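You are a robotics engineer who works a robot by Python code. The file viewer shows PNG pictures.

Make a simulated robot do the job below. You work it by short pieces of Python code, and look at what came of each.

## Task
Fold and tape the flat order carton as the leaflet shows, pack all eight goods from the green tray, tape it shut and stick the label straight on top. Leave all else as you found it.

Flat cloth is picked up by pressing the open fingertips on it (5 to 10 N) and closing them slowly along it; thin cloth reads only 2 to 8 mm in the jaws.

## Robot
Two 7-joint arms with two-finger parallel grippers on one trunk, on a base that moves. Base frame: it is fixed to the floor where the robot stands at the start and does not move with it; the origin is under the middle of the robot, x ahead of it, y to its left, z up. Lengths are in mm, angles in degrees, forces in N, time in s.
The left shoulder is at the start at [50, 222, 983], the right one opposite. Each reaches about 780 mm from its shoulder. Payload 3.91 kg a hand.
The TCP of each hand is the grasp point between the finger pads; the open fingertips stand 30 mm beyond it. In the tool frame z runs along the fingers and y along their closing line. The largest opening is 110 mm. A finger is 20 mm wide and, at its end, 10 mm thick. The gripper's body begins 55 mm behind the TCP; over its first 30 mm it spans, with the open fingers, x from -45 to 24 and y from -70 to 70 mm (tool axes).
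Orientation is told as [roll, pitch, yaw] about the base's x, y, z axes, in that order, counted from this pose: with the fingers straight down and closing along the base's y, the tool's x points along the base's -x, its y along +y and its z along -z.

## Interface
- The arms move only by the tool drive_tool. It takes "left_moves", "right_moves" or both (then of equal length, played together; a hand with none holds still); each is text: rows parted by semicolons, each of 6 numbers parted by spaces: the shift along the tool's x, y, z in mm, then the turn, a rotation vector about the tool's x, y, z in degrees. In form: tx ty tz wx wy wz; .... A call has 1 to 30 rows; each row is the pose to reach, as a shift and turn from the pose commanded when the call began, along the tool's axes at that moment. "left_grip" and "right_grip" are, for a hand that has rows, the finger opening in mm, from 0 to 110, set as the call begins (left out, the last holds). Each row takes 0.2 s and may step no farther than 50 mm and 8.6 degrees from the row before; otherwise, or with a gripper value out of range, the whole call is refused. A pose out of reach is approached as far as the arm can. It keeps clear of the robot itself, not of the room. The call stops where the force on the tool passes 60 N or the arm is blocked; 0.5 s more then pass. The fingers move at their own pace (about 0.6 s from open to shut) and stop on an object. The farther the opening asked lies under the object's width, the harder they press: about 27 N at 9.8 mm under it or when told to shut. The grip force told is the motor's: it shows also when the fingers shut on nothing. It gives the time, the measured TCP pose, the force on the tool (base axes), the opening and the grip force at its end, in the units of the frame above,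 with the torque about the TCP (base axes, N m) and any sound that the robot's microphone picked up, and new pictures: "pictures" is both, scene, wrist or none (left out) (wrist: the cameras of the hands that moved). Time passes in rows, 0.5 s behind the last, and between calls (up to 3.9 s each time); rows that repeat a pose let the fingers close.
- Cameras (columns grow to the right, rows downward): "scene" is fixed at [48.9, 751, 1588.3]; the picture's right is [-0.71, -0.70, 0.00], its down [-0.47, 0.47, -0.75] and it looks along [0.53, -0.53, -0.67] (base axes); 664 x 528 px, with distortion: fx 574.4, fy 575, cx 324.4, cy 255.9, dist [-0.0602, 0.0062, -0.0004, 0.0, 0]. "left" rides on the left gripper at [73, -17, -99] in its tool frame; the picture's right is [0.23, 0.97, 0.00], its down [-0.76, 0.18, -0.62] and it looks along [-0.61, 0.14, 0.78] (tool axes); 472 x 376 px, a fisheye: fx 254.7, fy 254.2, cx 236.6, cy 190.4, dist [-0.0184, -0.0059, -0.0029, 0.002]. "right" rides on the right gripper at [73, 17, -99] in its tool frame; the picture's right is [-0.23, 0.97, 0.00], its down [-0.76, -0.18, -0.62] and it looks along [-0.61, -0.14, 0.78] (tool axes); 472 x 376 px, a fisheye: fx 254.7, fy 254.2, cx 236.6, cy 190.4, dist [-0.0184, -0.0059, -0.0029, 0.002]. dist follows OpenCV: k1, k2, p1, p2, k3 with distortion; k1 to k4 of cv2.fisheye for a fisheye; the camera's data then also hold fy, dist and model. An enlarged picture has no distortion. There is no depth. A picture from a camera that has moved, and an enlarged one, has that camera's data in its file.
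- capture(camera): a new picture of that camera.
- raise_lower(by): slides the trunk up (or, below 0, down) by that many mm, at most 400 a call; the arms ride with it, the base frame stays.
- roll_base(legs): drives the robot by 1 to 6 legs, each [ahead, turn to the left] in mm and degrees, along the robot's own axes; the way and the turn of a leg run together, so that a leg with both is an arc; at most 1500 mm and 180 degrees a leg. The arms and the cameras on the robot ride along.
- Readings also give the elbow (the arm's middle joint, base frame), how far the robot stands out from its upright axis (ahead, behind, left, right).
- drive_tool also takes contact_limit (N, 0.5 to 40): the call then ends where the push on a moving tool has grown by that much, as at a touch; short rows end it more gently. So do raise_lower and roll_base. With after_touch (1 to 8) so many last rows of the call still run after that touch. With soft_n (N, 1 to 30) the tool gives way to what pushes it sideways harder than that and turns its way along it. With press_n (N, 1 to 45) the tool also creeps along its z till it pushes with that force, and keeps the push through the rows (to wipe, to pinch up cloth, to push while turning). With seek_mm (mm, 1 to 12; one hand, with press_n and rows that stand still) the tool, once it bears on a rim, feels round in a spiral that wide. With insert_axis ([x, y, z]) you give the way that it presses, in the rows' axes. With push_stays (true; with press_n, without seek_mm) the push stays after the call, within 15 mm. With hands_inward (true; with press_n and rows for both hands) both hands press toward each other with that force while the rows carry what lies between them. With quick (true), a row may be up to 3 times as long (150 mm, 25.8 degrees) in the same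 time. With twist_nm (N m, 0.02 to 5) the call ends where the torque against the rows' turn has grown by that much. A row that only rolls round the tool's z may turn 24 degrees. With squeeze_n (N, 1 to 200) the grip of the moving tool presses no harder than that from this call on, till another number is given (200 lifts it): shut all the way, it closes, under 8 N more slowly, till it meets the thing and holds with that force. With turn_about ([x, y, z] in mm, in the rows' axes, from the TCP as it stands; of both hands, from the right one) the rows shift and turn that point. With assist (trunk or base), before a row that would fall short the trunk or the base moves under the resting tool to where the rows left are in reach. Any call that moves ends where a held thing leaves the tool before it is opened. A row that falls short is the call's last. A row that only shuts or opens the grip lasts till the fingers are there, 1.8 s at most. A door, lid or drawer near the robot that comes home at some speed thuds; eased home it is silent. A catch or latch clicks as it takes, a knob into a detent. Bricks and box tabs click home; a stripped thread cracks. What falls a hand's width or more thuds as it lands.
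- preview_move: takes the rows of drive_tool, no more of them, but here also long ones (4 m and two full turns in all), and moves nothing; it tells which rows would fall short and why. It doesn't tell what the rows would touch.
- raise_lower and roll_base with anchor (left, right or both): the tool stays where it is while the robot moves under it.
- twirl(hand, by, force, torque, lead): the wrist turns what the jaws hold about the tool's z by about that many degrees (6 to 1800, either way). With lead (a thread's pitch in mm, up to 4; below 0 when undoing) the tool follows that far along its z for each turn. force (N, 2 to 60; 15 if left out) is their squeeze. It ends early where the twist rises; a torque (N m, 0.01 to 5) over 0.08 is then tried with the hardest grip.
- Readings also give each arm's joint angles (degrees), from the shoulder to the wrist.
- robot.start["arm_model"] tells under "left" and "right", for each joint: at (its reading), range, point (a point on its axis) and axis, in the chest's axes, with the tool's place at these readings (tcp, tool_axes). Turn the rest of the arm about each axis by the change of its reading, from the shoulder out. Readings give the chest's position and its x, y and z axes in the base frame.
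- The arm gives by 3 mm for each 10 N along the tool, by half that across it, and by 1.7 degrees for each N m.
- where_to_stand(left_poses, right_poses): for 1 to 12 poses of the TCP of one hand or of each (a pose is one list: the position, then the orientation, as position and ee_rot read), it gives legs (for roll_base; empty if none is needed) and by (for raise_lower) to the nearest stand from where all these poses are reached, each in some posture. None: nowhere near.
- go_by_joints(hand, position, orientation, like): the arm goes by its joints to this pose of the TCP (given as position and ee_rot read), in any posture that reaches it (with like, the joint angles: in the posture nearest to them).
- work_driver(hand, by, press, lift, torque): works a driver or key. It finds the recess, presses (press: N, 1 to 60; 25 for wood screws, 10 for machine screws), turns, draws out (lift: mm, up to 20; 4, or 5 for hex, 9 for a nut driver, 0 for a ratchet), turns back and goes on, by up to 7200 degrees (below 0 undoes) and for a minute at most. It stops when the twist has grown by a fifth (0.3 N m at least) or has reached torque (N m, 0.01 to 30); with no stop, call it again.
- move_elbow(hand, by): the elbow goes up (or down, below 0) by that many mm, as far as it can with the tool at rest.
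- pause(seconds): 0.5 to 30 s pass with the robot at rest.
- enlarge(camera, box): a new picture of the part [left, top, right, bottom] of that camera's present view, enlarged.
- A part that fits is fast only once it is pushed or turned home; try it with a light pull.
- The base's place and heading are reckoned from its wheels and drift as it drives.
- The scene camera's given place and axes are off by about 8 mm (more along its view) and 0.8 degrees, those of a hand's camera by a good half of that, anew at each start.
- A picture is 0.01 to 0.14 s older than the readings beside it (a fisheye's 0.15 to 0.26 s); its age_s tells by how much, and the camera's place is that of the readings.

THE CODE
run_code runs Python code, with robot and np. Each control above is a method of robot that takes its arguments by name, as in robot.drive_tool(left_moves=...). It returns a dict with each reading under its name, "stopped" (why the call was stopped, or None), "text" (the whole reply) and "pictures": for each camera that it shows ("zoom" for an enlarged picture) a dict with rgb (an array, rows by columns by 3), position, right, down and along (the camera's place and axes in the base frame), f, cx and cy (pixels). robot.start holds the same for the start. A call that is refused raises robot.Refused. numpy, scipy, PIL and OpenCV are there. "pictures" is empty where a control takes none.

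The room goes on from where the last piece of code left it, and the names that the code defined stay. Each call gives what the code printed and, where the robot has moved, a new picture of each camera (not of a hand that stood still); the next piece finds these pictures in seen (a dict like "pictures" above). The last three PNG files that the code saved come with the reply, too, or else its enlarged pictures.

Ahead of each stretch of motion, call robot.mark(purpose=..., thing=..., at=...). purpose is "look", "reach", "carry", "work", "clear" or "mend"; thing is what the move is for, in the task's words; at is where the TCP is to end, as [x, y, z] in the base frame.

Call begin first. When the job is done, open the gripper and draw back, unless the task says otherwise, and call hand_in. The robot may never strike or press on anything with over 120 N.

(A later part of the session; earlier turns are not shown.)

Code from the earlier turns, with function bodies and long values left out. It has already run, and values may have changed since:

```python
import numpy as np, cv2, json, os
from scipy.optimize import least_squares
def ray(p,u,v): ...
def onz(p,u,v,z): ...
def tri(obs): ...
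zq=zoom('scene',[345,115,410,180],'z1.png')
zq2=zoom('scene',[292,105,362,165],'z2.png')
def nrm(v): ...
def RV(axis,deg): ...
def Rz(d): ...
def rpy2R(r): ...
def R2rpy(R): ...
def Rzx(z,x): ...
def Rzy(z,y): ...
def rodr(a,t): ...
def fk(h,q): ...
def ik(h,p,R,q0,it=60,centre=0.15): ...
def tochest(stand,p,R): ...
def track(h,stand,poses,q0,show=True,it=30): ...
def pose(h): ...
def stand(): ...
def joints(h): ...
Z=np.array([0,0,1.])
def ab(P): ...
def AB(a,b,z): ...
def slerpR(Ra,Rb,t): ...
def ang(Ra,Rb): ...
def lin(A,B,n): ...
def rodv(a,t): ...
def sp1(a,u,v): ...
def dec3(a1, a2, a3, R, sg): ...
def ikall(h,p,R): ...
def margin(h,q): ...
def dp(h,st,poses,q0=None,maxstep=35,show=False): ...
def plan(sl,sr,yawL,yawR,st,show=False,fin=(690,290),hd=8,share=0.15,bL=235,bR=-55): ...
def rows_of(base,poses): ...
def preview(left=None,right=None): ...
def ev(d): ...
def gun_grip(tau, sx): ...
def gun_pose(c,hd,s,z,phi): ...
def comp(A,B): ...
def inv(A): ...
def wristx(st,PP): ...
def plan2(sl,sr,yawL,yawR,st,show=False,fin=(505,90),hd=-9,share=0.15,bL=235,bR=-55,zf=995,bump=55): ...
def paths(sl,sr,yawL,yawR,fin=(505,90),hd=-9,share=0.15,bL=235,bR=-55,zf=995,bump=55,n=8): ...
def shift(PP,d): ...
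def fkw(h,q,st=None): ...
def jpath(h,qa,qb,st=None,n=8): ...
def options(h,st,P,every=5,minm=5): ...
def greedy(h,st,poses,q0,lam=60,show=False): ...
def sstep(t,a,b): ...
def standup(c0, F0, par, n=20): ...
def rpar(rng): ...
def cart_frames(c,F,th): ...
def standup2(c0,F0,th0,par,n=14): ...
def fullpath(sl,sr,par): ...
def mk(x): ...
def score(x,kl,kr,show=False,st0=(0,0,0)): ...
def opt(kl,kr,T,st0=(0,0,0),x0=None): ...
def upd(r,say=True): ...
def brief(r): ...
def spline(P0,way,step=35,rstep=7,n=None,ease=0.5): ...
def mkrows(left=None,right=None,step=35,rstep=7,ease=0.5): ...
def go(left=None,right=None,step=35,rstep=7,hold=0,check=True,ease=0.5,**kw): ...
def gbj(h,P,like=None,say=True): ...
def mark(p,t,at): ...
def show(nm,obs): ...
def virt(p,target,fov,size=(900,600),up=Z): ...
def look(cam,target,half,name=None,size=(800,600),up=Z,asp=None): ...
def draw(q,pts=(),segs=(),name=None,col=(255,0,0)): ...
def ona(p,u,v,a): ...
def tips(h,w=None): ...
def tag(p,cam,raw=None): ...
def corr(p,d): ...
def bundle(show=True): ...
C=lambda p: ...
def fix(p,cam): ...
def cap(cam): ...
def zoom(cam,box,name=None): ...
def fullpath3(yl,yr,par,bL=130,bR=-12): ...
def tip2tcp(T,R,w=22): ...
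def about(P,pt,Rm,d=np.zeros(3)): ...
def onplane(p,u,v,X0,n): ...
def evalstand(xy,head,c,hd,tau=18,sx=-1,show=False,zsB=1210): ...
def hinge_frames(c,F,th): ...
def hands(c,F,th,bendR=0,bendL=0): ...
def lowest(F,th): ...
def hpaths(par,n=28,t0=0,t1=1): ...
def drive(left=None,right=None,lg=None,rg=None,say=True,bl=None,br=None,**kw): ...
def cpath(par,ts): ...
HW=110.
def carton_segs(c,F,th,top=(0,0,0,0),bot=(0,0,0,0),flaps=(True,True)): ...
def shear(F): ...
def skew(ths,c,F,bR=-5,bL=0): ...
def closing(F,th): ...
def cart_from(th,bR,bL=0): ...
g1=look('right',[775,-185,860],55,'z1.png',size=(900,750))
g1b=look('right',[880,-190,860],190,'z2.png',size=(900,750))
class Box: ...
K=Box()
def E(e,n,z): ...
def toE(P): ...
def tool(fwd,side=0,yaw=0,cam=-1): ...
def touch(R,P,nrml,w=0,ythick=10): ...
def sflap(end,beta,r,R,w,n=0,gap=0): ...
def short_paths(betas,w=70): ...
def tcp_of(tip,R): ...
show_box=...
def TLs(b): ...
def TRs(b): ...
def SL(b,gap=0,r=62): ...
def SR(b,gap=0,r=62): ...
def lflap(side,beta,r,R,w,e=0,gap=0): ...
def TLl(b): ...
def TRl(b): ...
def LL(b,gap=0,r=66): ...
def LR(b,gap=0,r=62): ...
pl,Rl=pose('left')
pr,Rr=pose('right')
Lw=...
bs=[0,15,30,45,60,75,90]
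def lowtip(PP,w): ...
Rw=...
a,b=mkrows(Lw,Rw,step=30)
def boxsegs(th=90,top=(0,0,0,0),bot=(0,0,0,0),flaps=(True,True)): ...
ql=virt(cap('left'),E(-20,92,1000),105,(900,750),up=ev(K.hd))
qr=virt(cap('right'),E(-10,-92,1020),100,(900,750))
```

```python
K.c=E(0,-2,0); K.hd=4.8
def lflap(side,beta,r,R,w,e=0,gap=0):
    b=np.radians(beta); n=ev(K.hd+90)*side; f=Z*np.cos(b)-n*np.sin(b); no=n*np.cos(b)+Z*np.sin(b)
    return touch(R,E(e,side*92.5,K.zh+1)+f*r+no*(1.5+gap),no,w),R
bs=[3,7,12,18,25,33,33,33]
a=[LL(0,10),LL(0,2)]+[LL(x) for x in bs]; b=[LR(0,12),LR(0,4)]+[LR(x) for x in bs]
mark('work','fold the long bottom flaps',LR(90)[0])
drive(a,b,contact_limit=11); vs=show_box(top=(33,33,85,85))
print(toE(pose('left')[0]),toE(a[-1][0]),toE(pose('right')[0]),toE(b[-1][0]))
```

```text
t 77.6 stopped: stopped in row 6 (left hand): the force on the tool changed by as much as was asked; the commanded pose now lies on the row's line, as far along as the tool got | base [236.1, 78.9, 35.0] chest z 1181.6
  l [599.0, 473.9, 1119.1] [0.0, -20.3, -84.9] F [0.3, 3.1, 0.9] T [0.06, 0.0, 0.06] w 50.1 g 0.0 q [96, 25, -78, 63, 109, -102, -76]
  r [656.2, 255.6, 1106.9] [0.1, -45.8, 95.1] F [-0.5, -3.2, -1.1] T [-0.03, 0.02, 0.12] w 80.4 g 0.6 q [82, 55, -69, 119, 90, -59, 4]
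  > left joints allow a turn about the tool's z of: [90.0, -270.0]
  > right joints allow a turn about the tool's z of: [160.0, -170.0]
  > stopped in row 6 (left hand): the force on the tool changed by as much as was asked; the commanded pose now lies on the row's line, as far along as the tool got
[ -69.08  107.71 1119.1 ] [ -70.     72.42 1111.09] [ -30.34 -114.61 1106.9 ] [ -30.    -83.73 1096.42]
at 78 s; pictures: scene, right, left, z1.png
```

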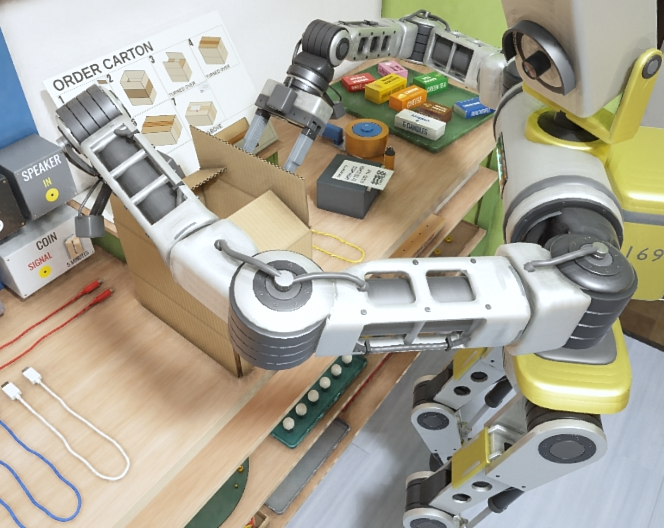

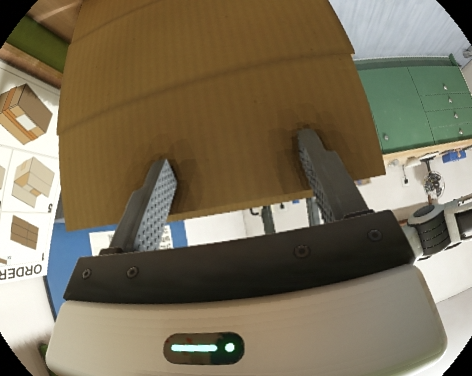

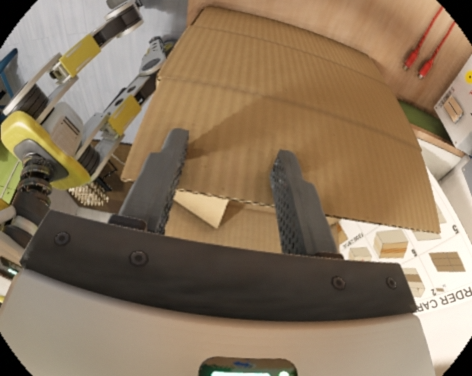

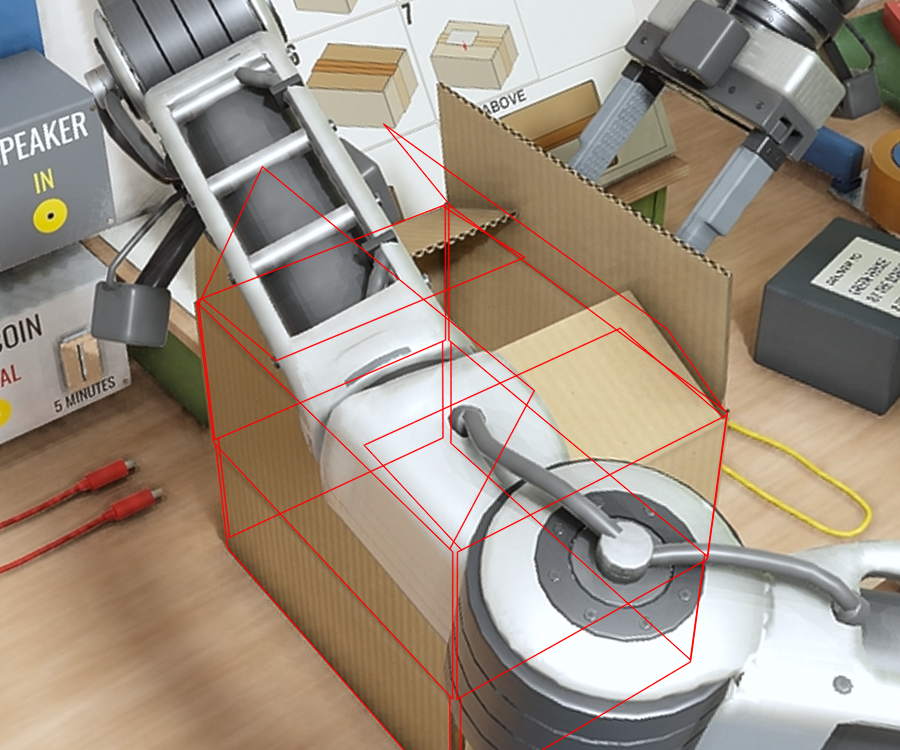

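```python
def TLl(b): return tool(0,np.interp(b,[0,50,90],[-25,-42,-45]),90,+1)
def LL(b,gap=0): return lflap(+1,b,np.interp(b,[0,30,90],[82,70,66]),TLl(b),60,-25,gap)
RV0=tool(0,0,90,-1)
pl,Rl=pose('left'); pr,Rr=pose('right')
Rw=[tcp_of(E(-25,-122,1105),slerpR(Rr,RV0,0.1)),tcp_of(E(-12,-100,1136),slerpR(Rr,RV0,0.45)),tcp_of(E(-2,-50,1122),slerpR(Rr,RV0,0.88)),tcp_of(E(0,-35,1080),RV0)]
Lw=[(pl+ev(K.hd+90)*12,Rl),LL(0,10)]
a,b=mkrows(Lw,Rw,step=25); print(len(a)); print(lowtip(b,110))
r=preview(a+[LL(x) for x in (0,30,60,90)],b+[tcp_of(E(0,-35,1012),RV0)]*4); print(r['text'])
if 'every' in r['text']:
    mark('mend','hold the short bottom flaps down',b[-1][0])
    drive(a,b,lg=60,rg=110)
    qr=virt(cap('right'),E(0,-20,1050),100,(900,750),up=ev(K.hd+90)); draw(qr,segs=boxsegs(top=(0,0,62,62),flaps=(True,False)),name='z2.png')
```

```text
10
[[36, -116, 1086], [39, -129, 1097], [44, -127, 1112], [50, -116, 1128], [55, -102, 1131], [59, -82, 1128], [62, -64, 1123], [64, -54, 1114], [65, -48, 1096], [65, -25, 1080]]
every row is in reach
t 80.1 stopped: None | base [236.1, 78.9, 35.0] chest z 1181.7
  l [640.8, 493.2, 1132.9] [-0.1, -25.2, -85.3] F [0.1, 0.5, -0.1] T [0.02, 0.02, 0.0] w 59.8 g 0.1 q [99, 10, -77, 30, 108, -108, -92]
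  r [679.2, 336.6, 1111.2] [0.2, -0.4, 94.7] F [0.1, 0.6, -0.1] T [-0.04, 0.0, -0.01] w 109.8 g 0.0 q [101, 13, -83, 68, 96, -102, -3]
  > left joints allow a turn about the tool's z of: [80.0, -270.0]
  > right joints allow a turn about the tool's z of: [170.0, -160.0]
at 80 s; pictures: scene, right, left, z2.png
```

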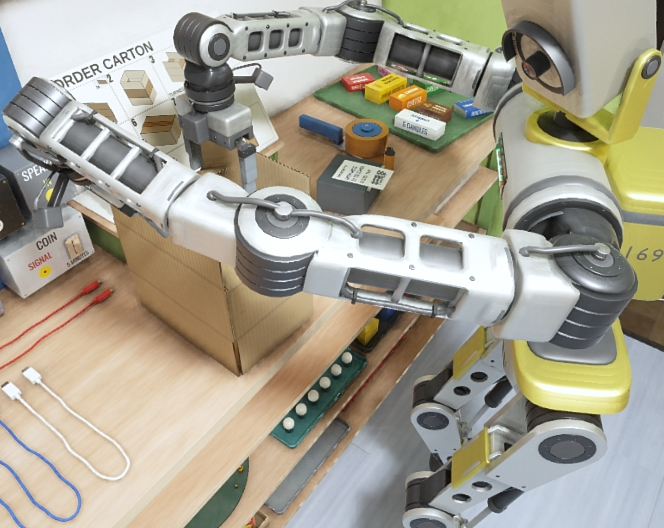

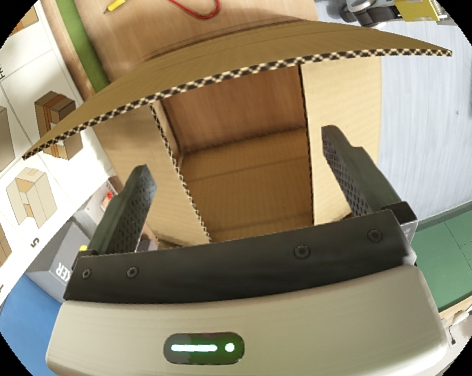

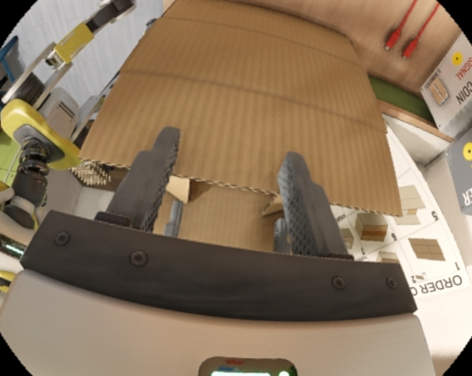

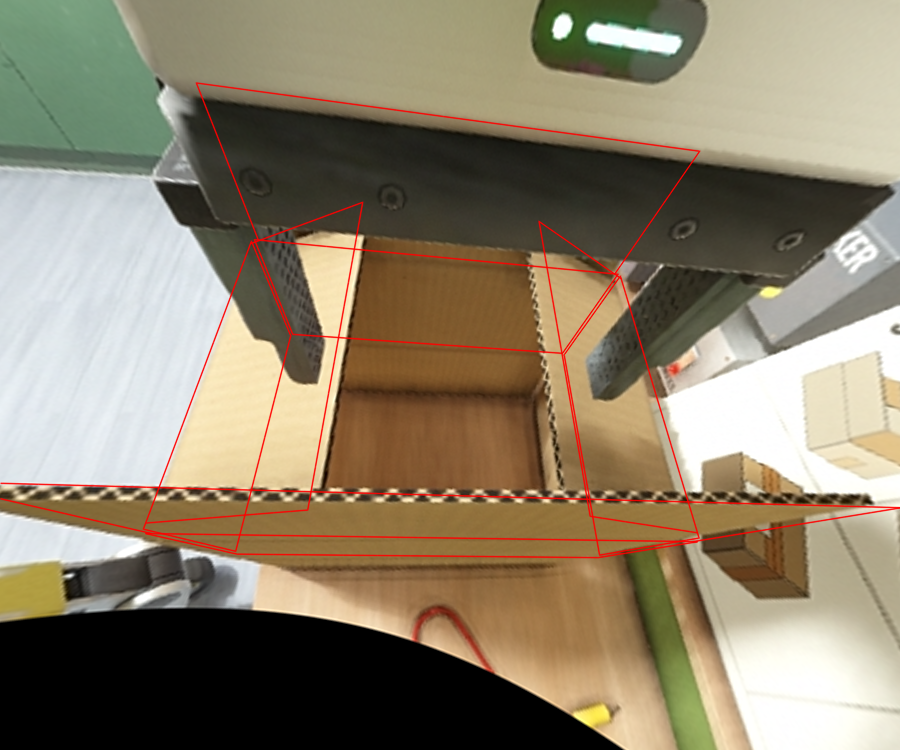

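```python
bs=[2,6,12,20,30,42,55,68,80,87,87,87]
a=[LL(0,10)]*2+[LL(0,8),LL(0,5),LL(0,3)]+[LL(x) for x in bs]
b=[tcp_of(E(-3,-35,z),RV0) for z in (1066,1046,1026,1012,1010)]
mark('work','fold the long bottom flaps',a[-1][0])
drive(a,b,contact_limit=18); vs=show_box(top=(87,0,98,98))
print(toE(pose('left')[0]),toE(a[-1][0]),toE(pose('right')[0]),toE(b[-1][0]))
```

```text
t 88.1 stopped: None | base [236.2, 78.9, 35.0] chest z 1184.2
  l [648.3, 418.9, 1059.0] [0.4, -45.6, -85.6] F [1.4, -1.4, 7.8] T [-0.16, 0.1, 0.13] w 59.8 g 0.0 q [83, 15, -70, 47, 119, -96, -85]
  r [677.3, 336.6, 1041.8] [-0.4, -0.5, 94.6] F [0.5, 3.7, 2.4] T [0.08, -0.06, -0.02] w 109.7 g 0.1 q [94, 14, -86, 73, 92, -95, -1]
  > left_mean force: [0.98, -1.73, 7.47]
  > right_mean force: [0.83, 2.43, 3.44]
  > left joints allow a turn about the tool's z of: [90.0, -270.0]
  > right joints allow a turn about the tool's z of: [170.0, -170.0]
[ -24.55   48.78 1059.  ] [ -25.     47.95 1055.91] [  -2.54  -35.66 1041.8 ] [  -3.  -35. 1040.]
at 88 s; pictures: scene, right, left, z1.png
```

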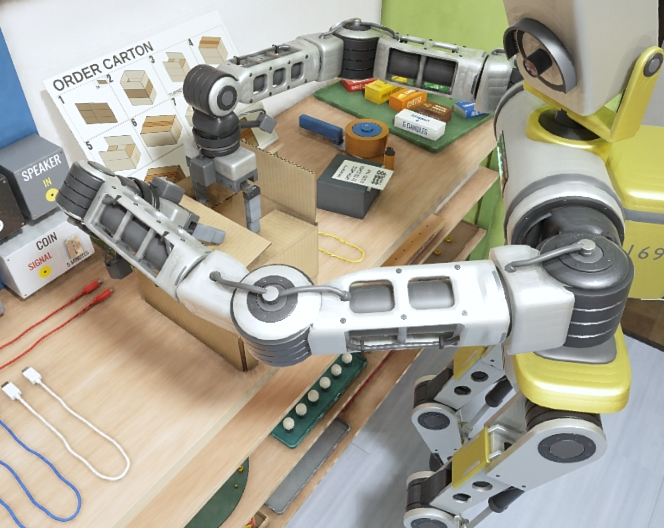

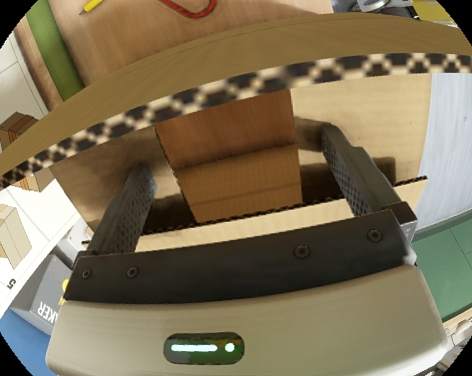

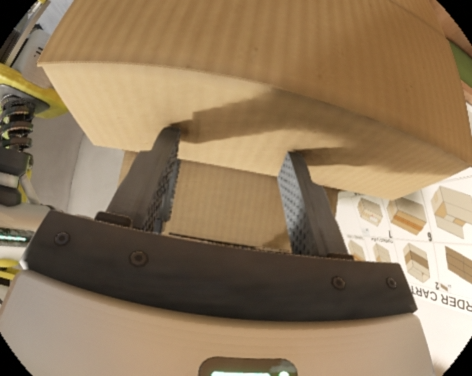

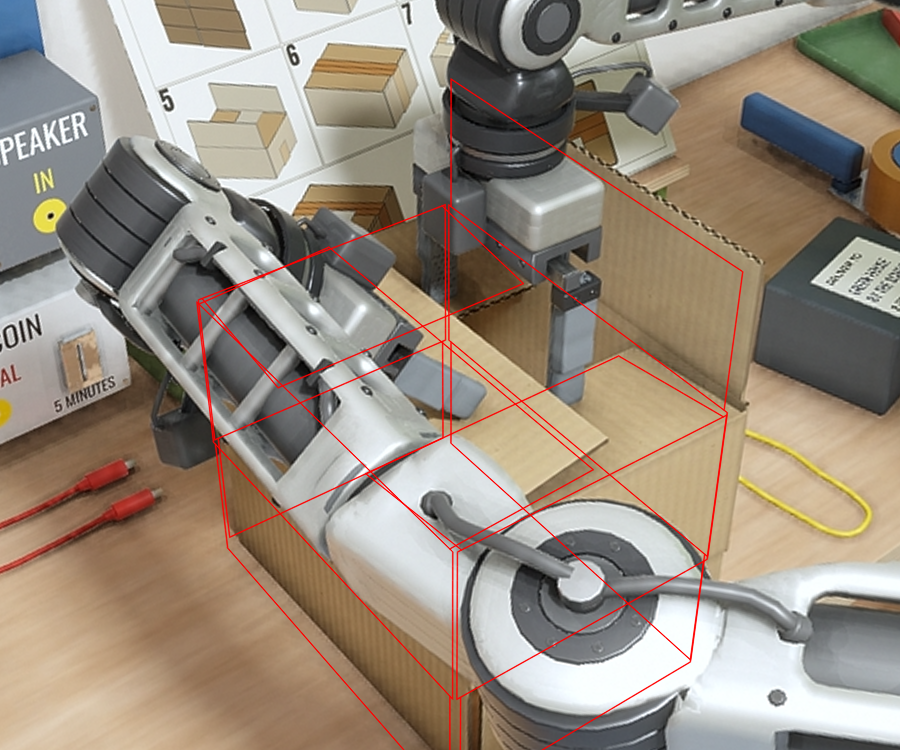

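```python
def fitbox(obs,setK=True):
    """obs: (picture,u,v,(e,n,z))"""
    def res(x):
        r=[]
        for p,u,v,m in obs:
            X=np.array([x[0],x[1],0])+m[0]*ev(x[2])+m[1]*ev(x[2]+90)+m[2]*Z; o,d=ray(p,u,v); r+=list(np.cross(X-o,d))
        return r
    s=least_squares(res,[K.c[0],K.c[1],K.hd]); print('box',s.x,'res',np.round(np.linalg.norm(np.reshape(s.fun,(-1,3)),axis=1),1))
    if setK: K.c=np.array([s.x[0],s.x[1],0]); K.hd=s.x[2]
print(toE(onz(vs,747,405,1023)),toE(onz(vs,238,533,820)),toE(onz(vs,766,262,1114)))
ql=virt(cap('left'),E(-20,80,1010),110,(900,750)); draw(ql,segs=boxsegs(top=(82,0,98,98)),name='z1.png')
qr=virt(cap('right'),E(0,-20,1030),100,(900,750),up=ev(K.hd+90)); draw(qr,segs=boxsegs(top=(82,0,98,98),flaps=(True,False)),name='z2.png');
```

```text
[-133.37 -104.89 1023.  ] [136.01  79.64 820.  ] [-129.09 -108.39 1114.  ]
at 88 s; pictures: z1.png, z2.png
```

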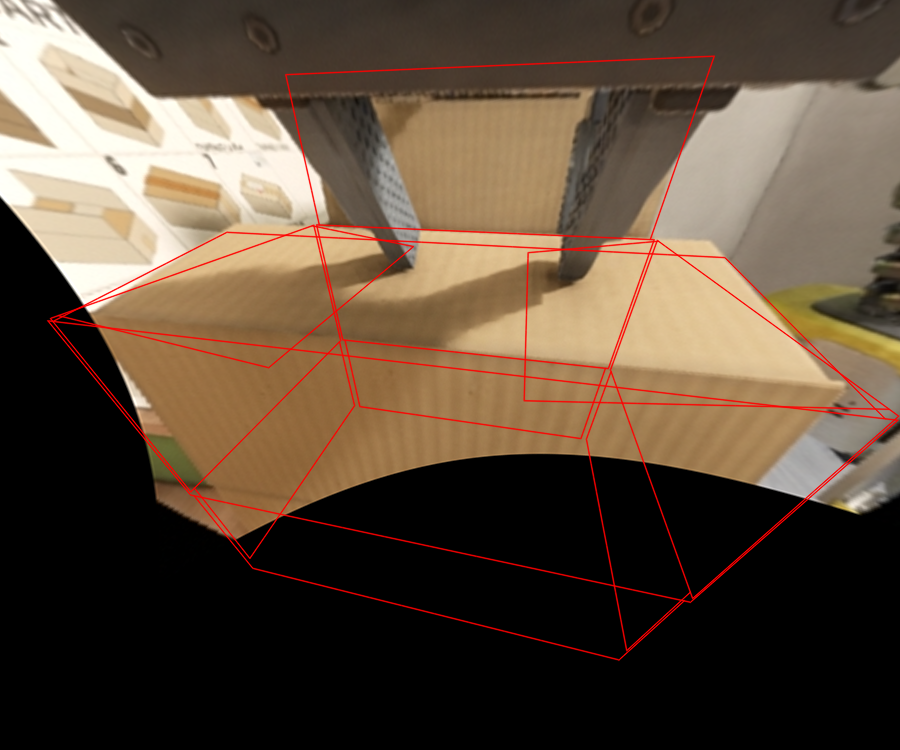

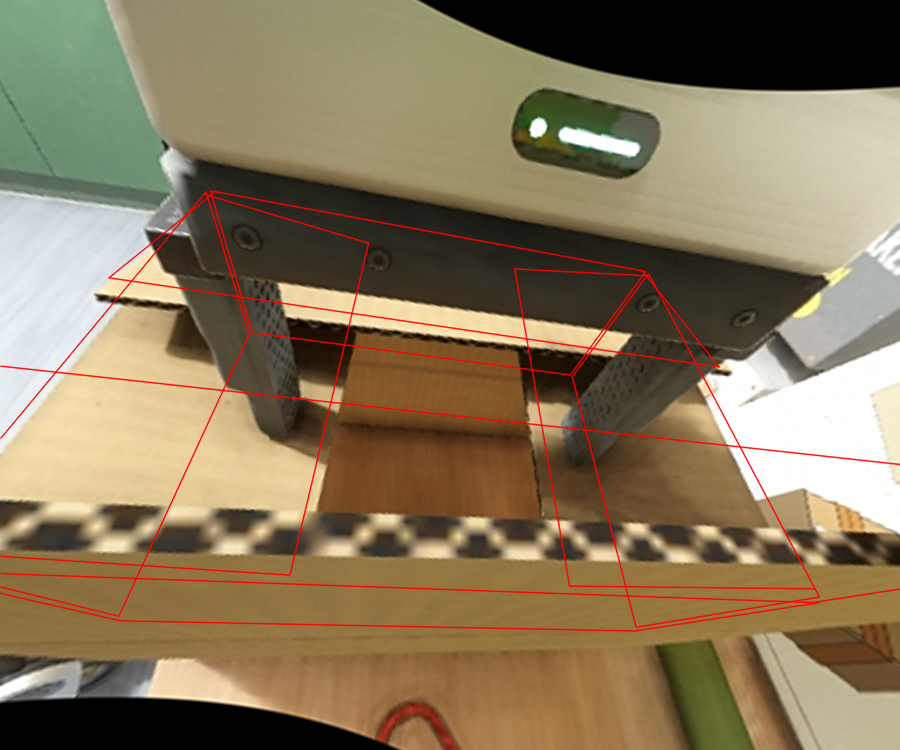

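```python
K.c=E(1,-12.5,0); K.hd=4.5
def TRl(b): return tool(0,np.interp(b,[0,90],[40,52]),90,-1)
def LR(b,gap=0): return lflap(-1,b,np.interp(b,[0,30,90],[80,70,66]),TRl(b),80,20,gap)
pl,Rl=pose('left'); pr,Rr=pose('right')
Rw=[tcp_of(E(-3,-25,1070),Rr),tcp_of(E(2,-50,1132),slerpR(Rr,TRl(0),0.2)),tcp_of(E(14,-108,1138),slerpR(Rr,TRl(0),0.75)),LR(0,20)]
b=spline(pose('right'),Rw,step=28); a=[(pl-Z*7*min(1,(i+1)/4),Rl) for i in range(len(b))]; print(len(b),lowtip(b,110))
r=preview(a+a[-1:]*4,b+[LR(x) for x in (0,30,60,90)]); print(r['text'])
if 'every' in r['text']:
    mark('reach','right long bottom flap',b[-1][0])
    drive(a,b,rg=80); vs=show_box(top=(90,-3,92,92))
    print(toE(pose('left')[0]),lowtip([pose('left')],60))
```

```text
11 [[-68, -33, 1026], [-68, -34, 1046], [-68, -35, 1069], [-67, -41, 1099], [-64, -54, 1126], [-61, -69, 1131], [-57, -90, 1132], [-53, -109, 1132], [-50, -120, 1131], [-47, -126, 1114], [85, -129, 1097]]
every row is in reach
t 90.6 stopped: None | base [236.1, 78.9, 35.0] chest z 1184.5
  l [647.7, 419.9, 1051.9] [0.1, -45.4, -85.3] F [0.4, -1.0, 7.9] T [-0.08, 0.08, -0.01] w 59.8 g 0.0 q [82, 15, -70, 46, 118, -96, -86]
  r [710.5, 221.3, 1125.5] [0.4, -39.5, 94.2] F [0.5, 0.1, 0.0] T [0.01, 0.02, 0.01] w 80.1 g 0.0 q [84, 57, -65, 109, 99, -70, -8]
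  > left joints allow a turn about the tool's z of: [90.0, -270.0]
  > right joints allow a turn about the tool's z of: [180.0, -160.0]
[ -26.39   62.19 1051.9 ] [[-66, 48, 1024]]
at 91 s; pictures: scene, right, left, z1.png
```

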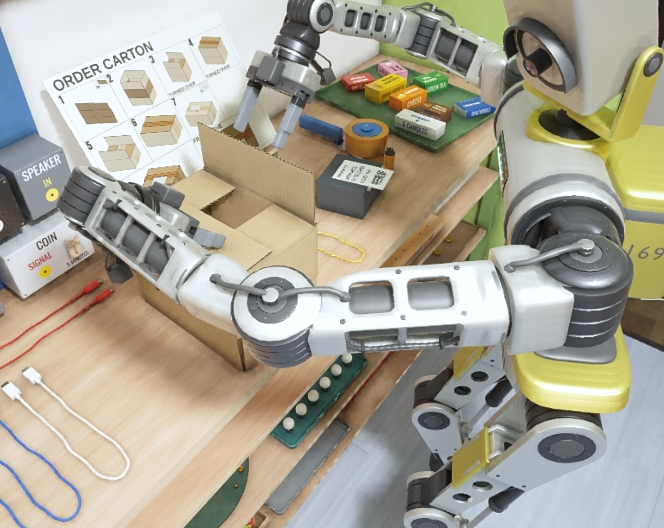

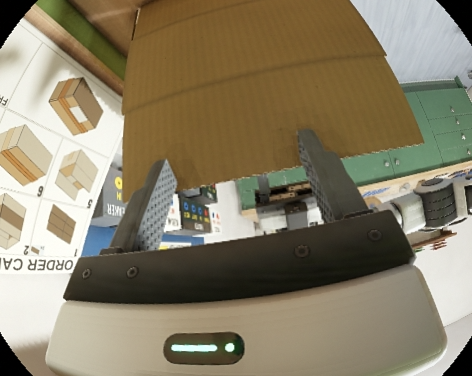

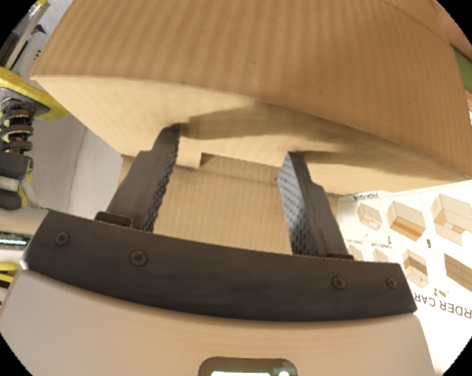

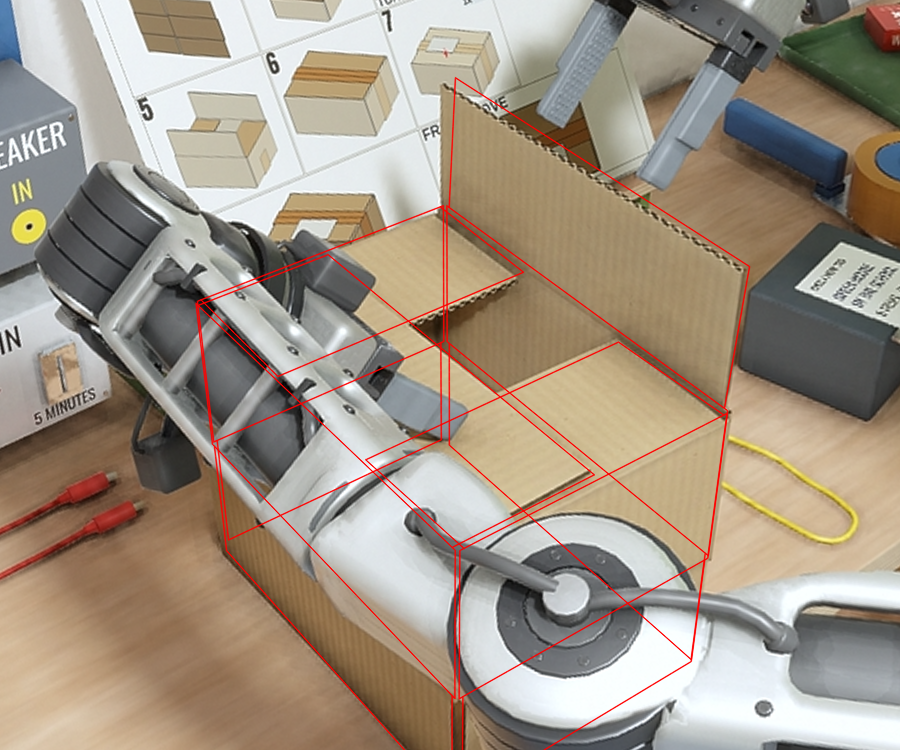

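```python
K.hd=5.0
bs=[2,6,12,20,30,42,55,68,80,88,90,90,90]
b=[LR(0,10),LR(0,3)]+[LR(x) for x in bs]; pl,Rl=pose('left'); a=[(pl-Z*1,Rl),(pl-Z*2,Rl)]
mark('work','fold the long bottom flaps',b[-1][0])
drive(a,b,contact_limit=18); vs=show_box(top=(90,90,92,92))
print(toE(pose('left')[0]),lowtip([pose('left')],60),lowtip([pose('right')],80))
```

```text
t 96.5 stopped: None | base [236.1, 78.9, 35.0] chest z 1181.2
  l [647.7, 419.4, 1051.5] [0.3, -45.5, -85.4] F [0.9, 0.4, 10.0] T [-0.17, 0.11, 0.01] w 59.8 g 0.1 q [83, 15, -71, 46, 119, -96, -86]
  r [702.1, 312.6, 1055.0] [-0.2, -52.4, 95.4] F [0.2, -1.3, 5.2] T [0.07, 0.21, -0.03] w 80.2 g 0.2 q [73, 47, -70, 104, 87, -48, -8]
  > left_mean force: [0.64, -0.3, 9.12]
  > right_mean force: [0.15, -0.43, 5.4]
  > left joints allow a turn about the tool's z of: [80.0, -270.0]
  > right joints allow a turn about the tool's z of: [180.0, -160.0]
[ -25.89   61.92 1051.5 ] [[-66, 48, 1023]] [[-31, -32, 1029]]
at 97 s; pictures: scene, right, z1.png
```

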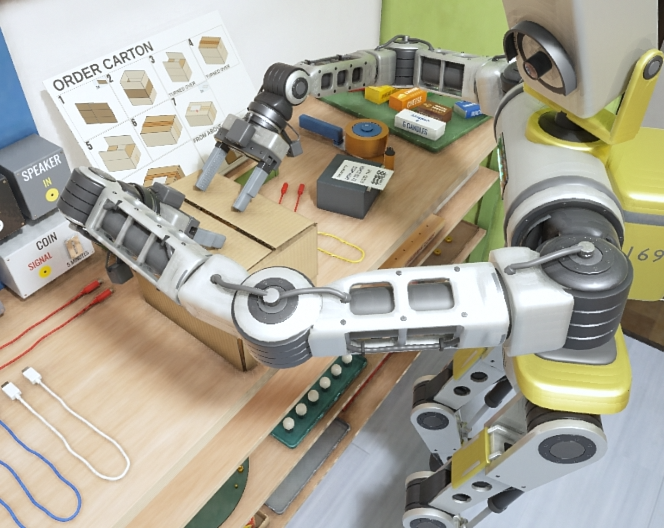

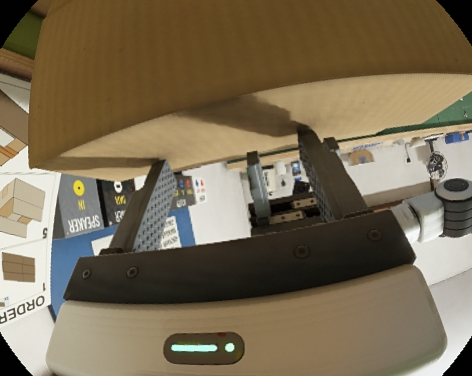

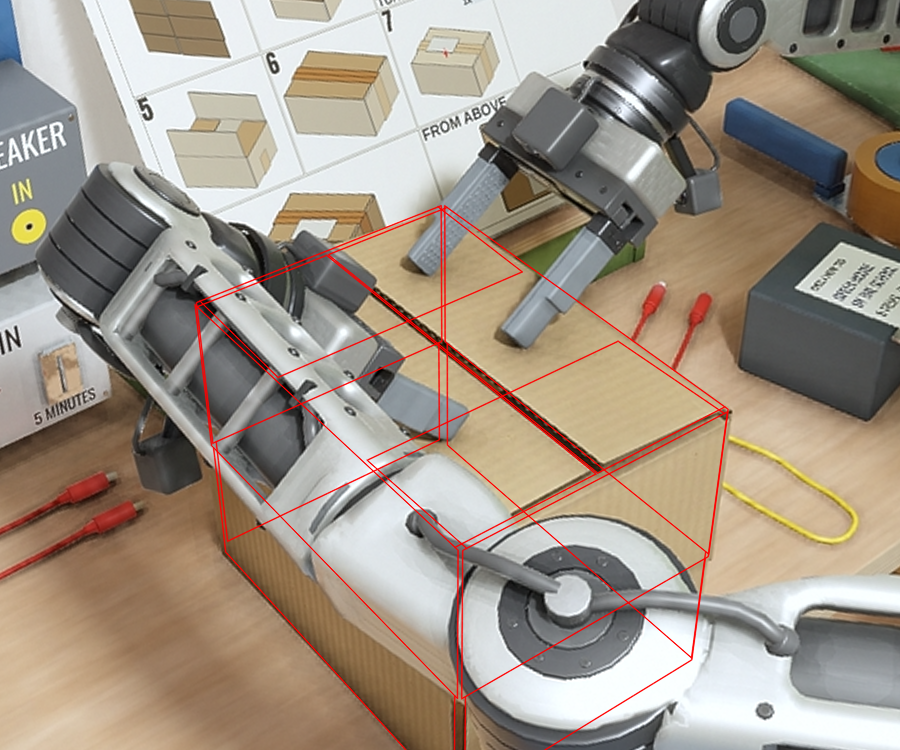

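```python
def on_finger(R,s,w,e,n,z):
    """pose with the middle of fingertip s over (e,n) and its lowest corner at z"""
    cs=np.array([[x,s*y,30] for x in (-10,10) for y in (w/2,w/2+8)])@R.T; m=cs.mean(0)
    return E(e,n,z)-np.array([m[0],m[1],cs[:,2].min()]),R
pl,Rl=pose('left'); pr,Rr=pose('right')
for s in (1,-1): print(s,toE(pl+Rl@[0,s*34,30]))
sN=1 if toE(pl+Rl@[0,34,30])[0]<toE(pl+Rl@[0,-34,30])[0] else -1
m0=toE(pl+Rl@[0,sN*34,30]); zlow=min(toE(pl+Rl@[x,sN*y,30])[2] for x in (-10,10) for y in (30,38)); print(m0,zlow)
N=20; a=[];b=[]
for t in np.arange(1,N+1)/N:
    R=tool(12*sstep(t,0.3,0.9),-45*(1-0.55*sstep(t,0,0.45)-0.45*sstep(t,0.7,1)),90*(1-sstep(t,0.1,0.85)),+1)
    a.append(on_finger(R,sN,60,m0[0],m0[1]+1.5*t,zlow-0.5*t))
    R=tool(0,52+10*sstep(t,0,0.4),90,-1); b.append(on_finger(R,1,0,20+35*sstep(t,0,0.4)+(4 if (R@[0,1,0])@ev(K.hd)>0 else -4),-26,1029-5.5*sstep(t,0,0.4)))
print([np.round(toE(p+R@[0,-sN*34,30])).tolist() for p,R in a[1::2]])
print(toE(pr),toE(b[0][0]),toE(b[-1][0]),max(ang(x[1],y[1]) for x,y in zip(a,a[1:])))
r=preview(a,b); print(r['text'])
```

```text
1 [   8.11   40.41 1030.6 ]
-1 [ -59.88   40.63 1030.35]
[ -59.88   40.63 1030.35] 1023.2010482650205
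[[8.0, 41.0, 1030.0], [8.0, 37.0, 1032.0], [6.0, 25.0, 1036.0], [-2.0, 8.0, 1040.0], [-16.0, -6.0, 1046.0], [-33.0, -16.0, 1049.0], [-49.0, -21.0, 1050.0], [-59.0, -24.0, 1044.0], [-60.0, -26.0, 1031.0], [-60.0, -26.0, 1025.0]]
[  18.99  -49.21 1055.  ] [  21.5   -49.78 1054.98] [  55.    -52.49 1046.41] 9.07110879031123
every row is in reach
at 97 s; pictures: scene
```

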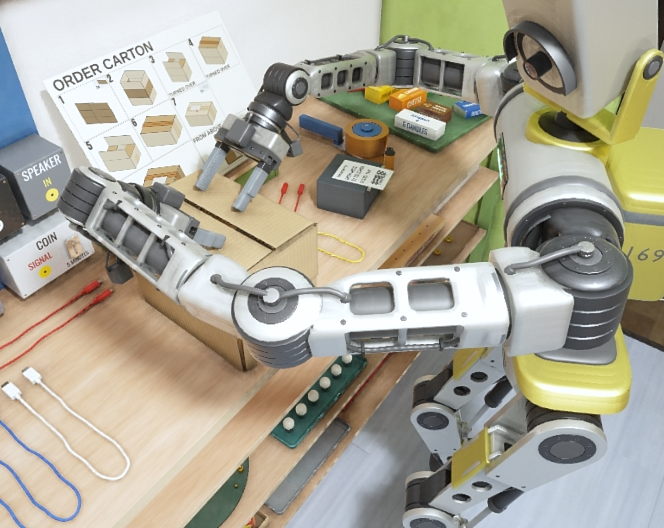

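```python
N=23; a=[];b=[]
for t in np.arange(1,N+1)/N:
    R=tool(12*sstep(t,0.3,0.9),-45*(1-0.55*sstep(t,0,0.45)-0.45*sstep(t,0.7,1)),90*(1-sstep(t,0.1,0.85)),+1)
    a.append(on_finger(R,sN,60,m0[0],m0[1]+1.5*t,zlow-0.5*t))
    R=tool(0,52+10*sstep(t,0,0.4),90,-1); b.append(on_finger(R,1,0,19+35*sstep(t,0,0.4)+(4 if (R@[0,1,0])@ev(K.hd)>0 else -4),-26,1029-5.5*sstep(t,0,0.4)))
mark('work','hold both long flaps shut',a[-1][0])
drive(a+a[-1:]*2,b+b[-1:]*2,rg=6); vs=show_box(top=(90,90,92,92))
print(lowtip([pose('left')],60),lowtip([pose('right')],6))
```

```text
t 101.8 stopped: None | base [236.1, 78.9, 35.0] chest z 1185.1
  l [611.4, 361.4, 1056.1] [-0.4, 11.9, -175.3] F [-4.3, -0.4, 10.4] T [-0.07, 0.15, 0.04] w 59.8 g 0.0 q [91, 19, -82, 93, 84, -90, -137]
  r [736.0, 313.6, 1046.7] [-0.6, -62.4, 95.3] F [0.0, 0.3, 5.8] T [0.14, 0.01, 0.01] w 6.3 g 0.0 q [66, 48, -66, 98, 96, -38, -24]
  > left_mean force: [-4.29, -1.16, 10.34]
  > right_mean force: [0.03, -0.02, 5.51]
  > left joints allow a turn about the tool's z of: [30.0, -310.0]
  > right joints allow a turn about the tool's z of: [200.0, -140.0]
[[-71, -32, 1024]] [[40, -29, 1024]]
at 102 s; pictures: scene, right, left, z1.png
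```

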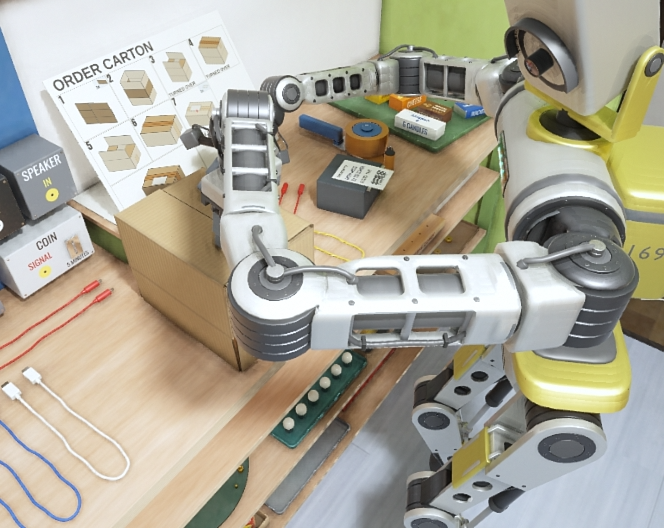

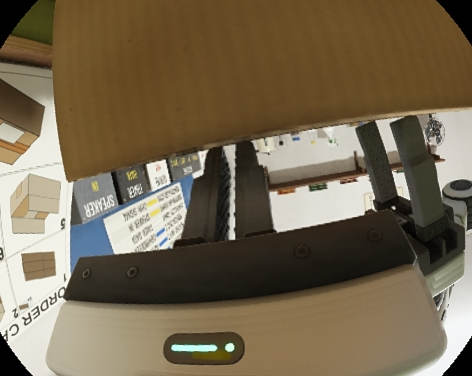

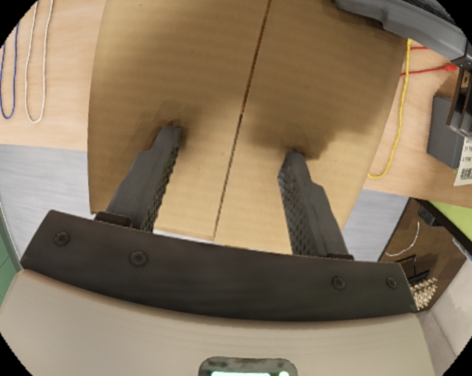

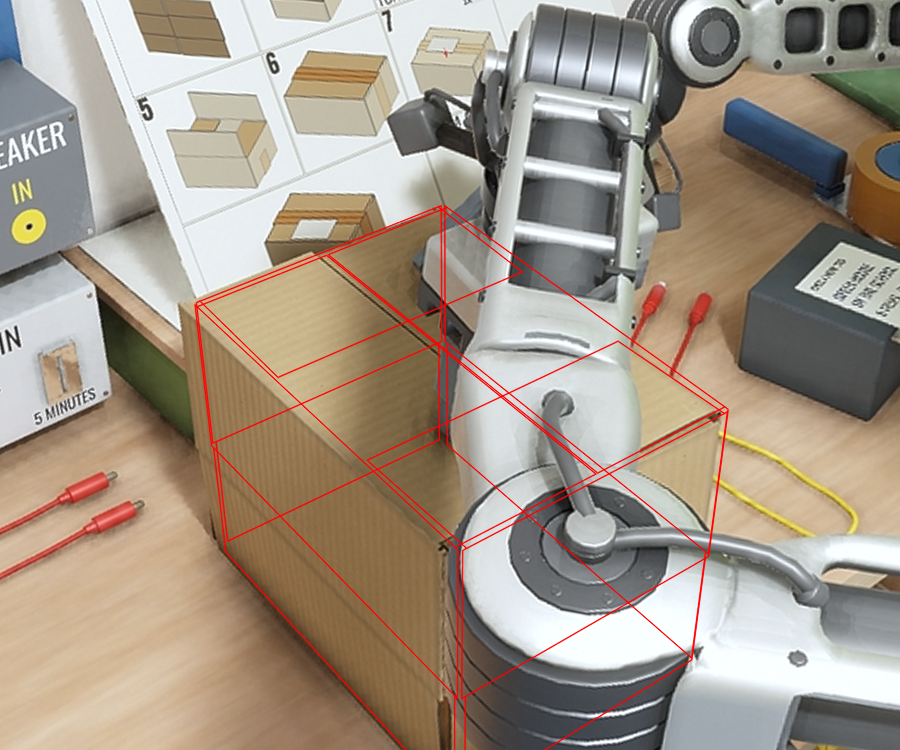

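```python
fitbox([(vs,180,304,(132,94,1024)),(vs,442,542,(-132,94,1024)),(vs,719,413,(-132,-94,1024)),(vs,312,254,(130,0,1024.5))])
zq_=C(zq); zq2_=C(zq2)
Xr=show('roller top',[(zq_,431,305),(g1,538,357)]); Xh=show('roll top',[(zq_,247,117),(g1b,508,327)])
show('blade teeth',[(zq_,445,257),(g1,515,230)]); show('blade back',[(zq_,404,261),(g1,422,259)])
show('handle far',[(zq2_,88,102),(g1b,110,290)]); show('handle near',[(zq2_,432,230),(g1b,353,345)])
for nm,p,uv,z in [('roller',g1,(538,357),875),('roller',zq_,(431,305),875),('roll',g1b,(508,327),874),('roll',zq_,(247,117),874),('teeth',g1,(515,230),876),('teeth',zq_,(445,257),876)]: print(nm,onz(p,*uv,z))
Hh=np.array([onz(zq2_,*q,864) for q in [(88,102),(124,78),(470,202),(432,230)]]); print(Hh,Hh.mean(0))
Hh=np.array([onz(g1b,*q,864) for q in [(109,288),(130,268),(366,327),(352,346)]]); print(Hh,Hh.mean(0))
```

```text
box [681.47 366.88   4.89] res [1.3 4.8 2.6 2.2]
roller top [ 772.32 -205.21  852.37] ab [ 639.21 -479.58  852.37] [1.3, 1.3]
roll top [ 911.28 -281.    830.65] ab [ 739.66 -601.91  830.65] [1.2, 1.2]
blade teeth [ 788.81 -232.15  850.51] ab [ 644.41 -510.74  850.51] [1.1, 1.1]
blade back [ 798.09 -223.72  848.55] ab [ 656.17 -506.39  848.55] [1.4, 1.4]
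handle far [892.55 -24.04 973.23] ab [ 818.55 -356.64  973.23] [1.2, 1.2]
handle near [ 970.1  -234.61  821.37] ab [ 811.57 -580.93  821.37] [0.4, 0.4]
roller [ 757.86 -173.91  875.  ]
roller [ 750.87 -177.83  875.  ]
roll [ 869.49 -217.59  874.  ]
roll [ 862.9  -223.81  874.  ]
teeth [ 771.48 -195.63  876.  ]
teeth [ 764.01 -199.96  876.  ]
[[1045.63 -163.65  864.  ]
 [1048.68 -181.55  864.  ]
 [ 922.15 -199.84  864.  ]
 [ 918.94 -180.42  864.  ]] [ 983.85 -181.37  864.  ]
[[1046.33 -153.5   864.  ]
 [1052.52 -172.75  864.  ]
 [ 929.27 -195.13  864.  ]
 [ 924.1  -179.01  864.  ]] [ 988.05 -175.1   864.  ]
at 102 s; pictures: none, as the robot has not moved
```

```python
gun_o=np.array([755.,-176,849]); gu=ev(9); gv=ev(-81); G0=(gun_o,np.c_[gu,gv,-Z])
def gun_grip(tau,sx,u=None):
    t=np.radians(tau); z=np.array([np.sin(t),0,np.cos(t)]); tip=np.array([u or 172+46*np.tan(t),34.5,22.]); return tip-30*z,Rzx(z,[sx,0,0])
def GP(e,z,phi,n=0):
    sv=-ev(K.hd); f=np.radians(phi); u=np.cos(f)*sv+np.sin(f)*Z; v=-np.sin(f)*sv+np.cos(f)*Z
    return E(e,n,z),np.c_[u,v,np.cross(u,v)]
zt=1024.5
tp=[(146,zt-55,97),(146,zt,92),(133,zt+12,75),(60,zt+12,62),(0,zt+12,60),(-60,zt+12,50),(-133,zt+12,40),(-146,zt,30),(-146,zt-55,28),(-146,zt-55,50)]
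st=stand()
for tau in (0,10,18):
  for sx in (-1,1):
    g=gun_grip(tau,sx); PP=[comp(GP(*q),g) for q in tp]; pick=comp(G0,g); up=(pick[0]+Z*130,pick[1]); mid=(PP[0][0]+Z*30+[0,-60,0],PP[0][1])
    print(tau,sx,'tape',dp('right',st,PP)[0],'wrist x',wristx(st,PP),'pick',dp('right',st,[pick,up])[0],'all',dp('right',st,[pick,up]+lin(up,mid,8)+PP)[0])
g=gun_grip(10,-1); PP=[comp(GP(*q),g) for q in tp]; pick=comp(G0,g); up=(pick[0]+Z*130,pick[1]); mid=(PP[0][0]+Z*30+[0,-60,0],PP[0][1])
dp('right',st,[pick,up]+lin(up,mid,8)+PP,show=True);
```

```text
0 -1 tape 1 wrist x 188 pick 31 all 1
0 1 tape 1 wrist x 188 pick 31 all 1
10 -1 tape 4 wrist x 213 pick 37 all 4
10 1 tape 4 wrist x 213 pick 37 all 4
18 -1 tape 7 wrist x 234 pick 43 all 7
18 1 tape 7 wrist x 234 pick 43 all 7
r 0 [ 60.  74. -79.  59.  91. -61.  10.] margin 54 psi 90 elbow [ 636. -253. 1139.]
r 1 [ 75.  80. -74.  67.  85. -81.  12.] margin 34 psi 75 elbow [ 624. -272. 1173.]
r 2 [ 76.  84. -74.  78.  92. -72.  12.] margin 43 psi 75 elbow [ 614. -284. 1178.]
r 3 [ 74.  84. -71.  85.  98. -62.  10.] margin 53 psi 75 elbow [ 611. -287. 1178.]
r 4 [ 71.  83. -68.  89. 104. -52.   5.] margin 55 psi 75 elbow [ 615. -282. 1174.]
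r 5 [ 55.  77. -49.  91. 107. -45.  -3.] margin 53 psi 70 elbow [ 627. -266. 1150.]
r 6 [ 47.  66. -35.  89. 107. -43. -12.] margin 55 psi 60 elbow [ 643. -232. 1109.]
r 7 [ 45.  51. -24.  84. 106. -46. -25.] margin 58 psi 45 elbow [ 655. -172. 1061.]
r 8 [ 49.  35. -17.  74. 107. -51. -43.] margin 57 psi 30 elbow [ 660.  -94. 1036.]
r 9 [ 57.  21. -14.  56. 114. -58. -64.] margin 44 psi 20 elbow [ 663.  -18. 1050.]
r 10 [ 64.  15. -23.  40. 122. -55. -77.] margin 38 psi 25 elbow [ 661.   23. 1073.]
r 11 [ 66.  19. -27.  50. 121. -51. -71.] margin 42 psi 30 elbow [ 671.   10. 1085.]
r 12 [ 59.  23. -29.  72. 116. -44. -74.] margin 46 psi 35 elbow [ 667.  -21. 1058.]
r 13 [ 44.  20. -22. 101.  89. -43. -62.] margin 43 psi 30 elbow [629. -29. 996.]
r 14 [ 37.  13. -20. 114.  73. -47. -52.] margin 30 psi 25 elbow [594. -15. 964.]
r 15 [ 24.  -4. -19. 128.  54. -61. -60.] margin 16 psi 10 elbow [501.  28. 922.]
r 16 [ 12.  -9. -35. 139.  36. -62. -65.] margin 5 psi 10 elbow [434.  19. 903.]
r 17 [  8.  -3. -45. 140.  29. -55. -73.] margin 4 psi 15 elbow [430. -19. 893.]
r 18 [ -0.   4. -46. 136.  35. -42. -85.] margin 8 psi 15 elbow [416. -73. 887.]
r 19 [ -1. -10. -31. 136.  44. -57. -74.] margin 8 psi 0 elbow [379. -14. 894.]
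at 102 s; pictures: none, as the robot has not moved
```

```python
g=gun_grip(15,-1); pick=comp(G0,g); pre=(pick[0]-pick[1][:,2]*95,pick[1])
pl,Rl=pose('left'); pr,Rr=pose('right')
mL=toE(pl+Rl@[0,sN*34,30]); zlow=min(toE(pl+Rl@[x,sN*y,30])[2] for x in (-10,10) for y in (30,38)); print(mL,zlow)
b=spline(pose('right'),[(pr+[5,-25,35],Rr),(np.array([840,20,1060.]),slerpR(Rr,pre[1],0.6)),pre],step=40); N=len(b)
a=[on_finger(tool(12+35*sstep(t,0.1,0.9),0,0,+1),sN,60,mL[0]-1.5*t,mL[1],zlow-2*sstep(t,0,0.15)) for t in np.arange(1,N+1)/N]
r=preview(a,b); print(N,r['text'])
if 'every' in r['text']:
    mark('reach','tape gun',pre[0])
    drive(a+a[-1:]*2,b+b[-1:]*2,rg=56)
    q=cap('right'); g2=look('right',[790,-190,870],70,'z1.png',size=(900,750),up=gu); g3=look('right',[925,-185,864],60,'z2.png',size=(900,750),up=gu)
    print(lowtip([pose('left')],60))
```

```text
[ -64.03   34.71 1026.98] 1024.888340738059
22 every row is in reach
t 107.4 stopped: None | base [236.1, 78.9, 35.0] chest z 1182.3
  l [595.7, 360.7, 1051.5] [0.1, 47.8, -175.0] F [0.1, 0.1, 12.4] T [0.01, -0.2, 0.03] w 59.8 g 0.0 q [84, 36, -85, 123, 45, -69, -116]
  r [914.3, -188.5, 949.2] [-0.6, -14.6, 9.2] F [-0.2, -0.6, -0.4] T [-0.01, 0.02, -0.02] w 55.8 g 0.0 q [59, 87, -67, 78, 85, -68, 17]
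  > left_mean force: [-0.28, -0.1, 12.24]
  > right_mean force: [0.34, -0.04, -0.06]
  > left joints allow a turn about the tool's z of: [120.0, -290.0]
  > right joints allow a turn about the tool's z of: [150.0, -190.0]
[[-70, 41, 1024]]
at 107 s; pictures: scene, right, left, z1.png, z2.png
```

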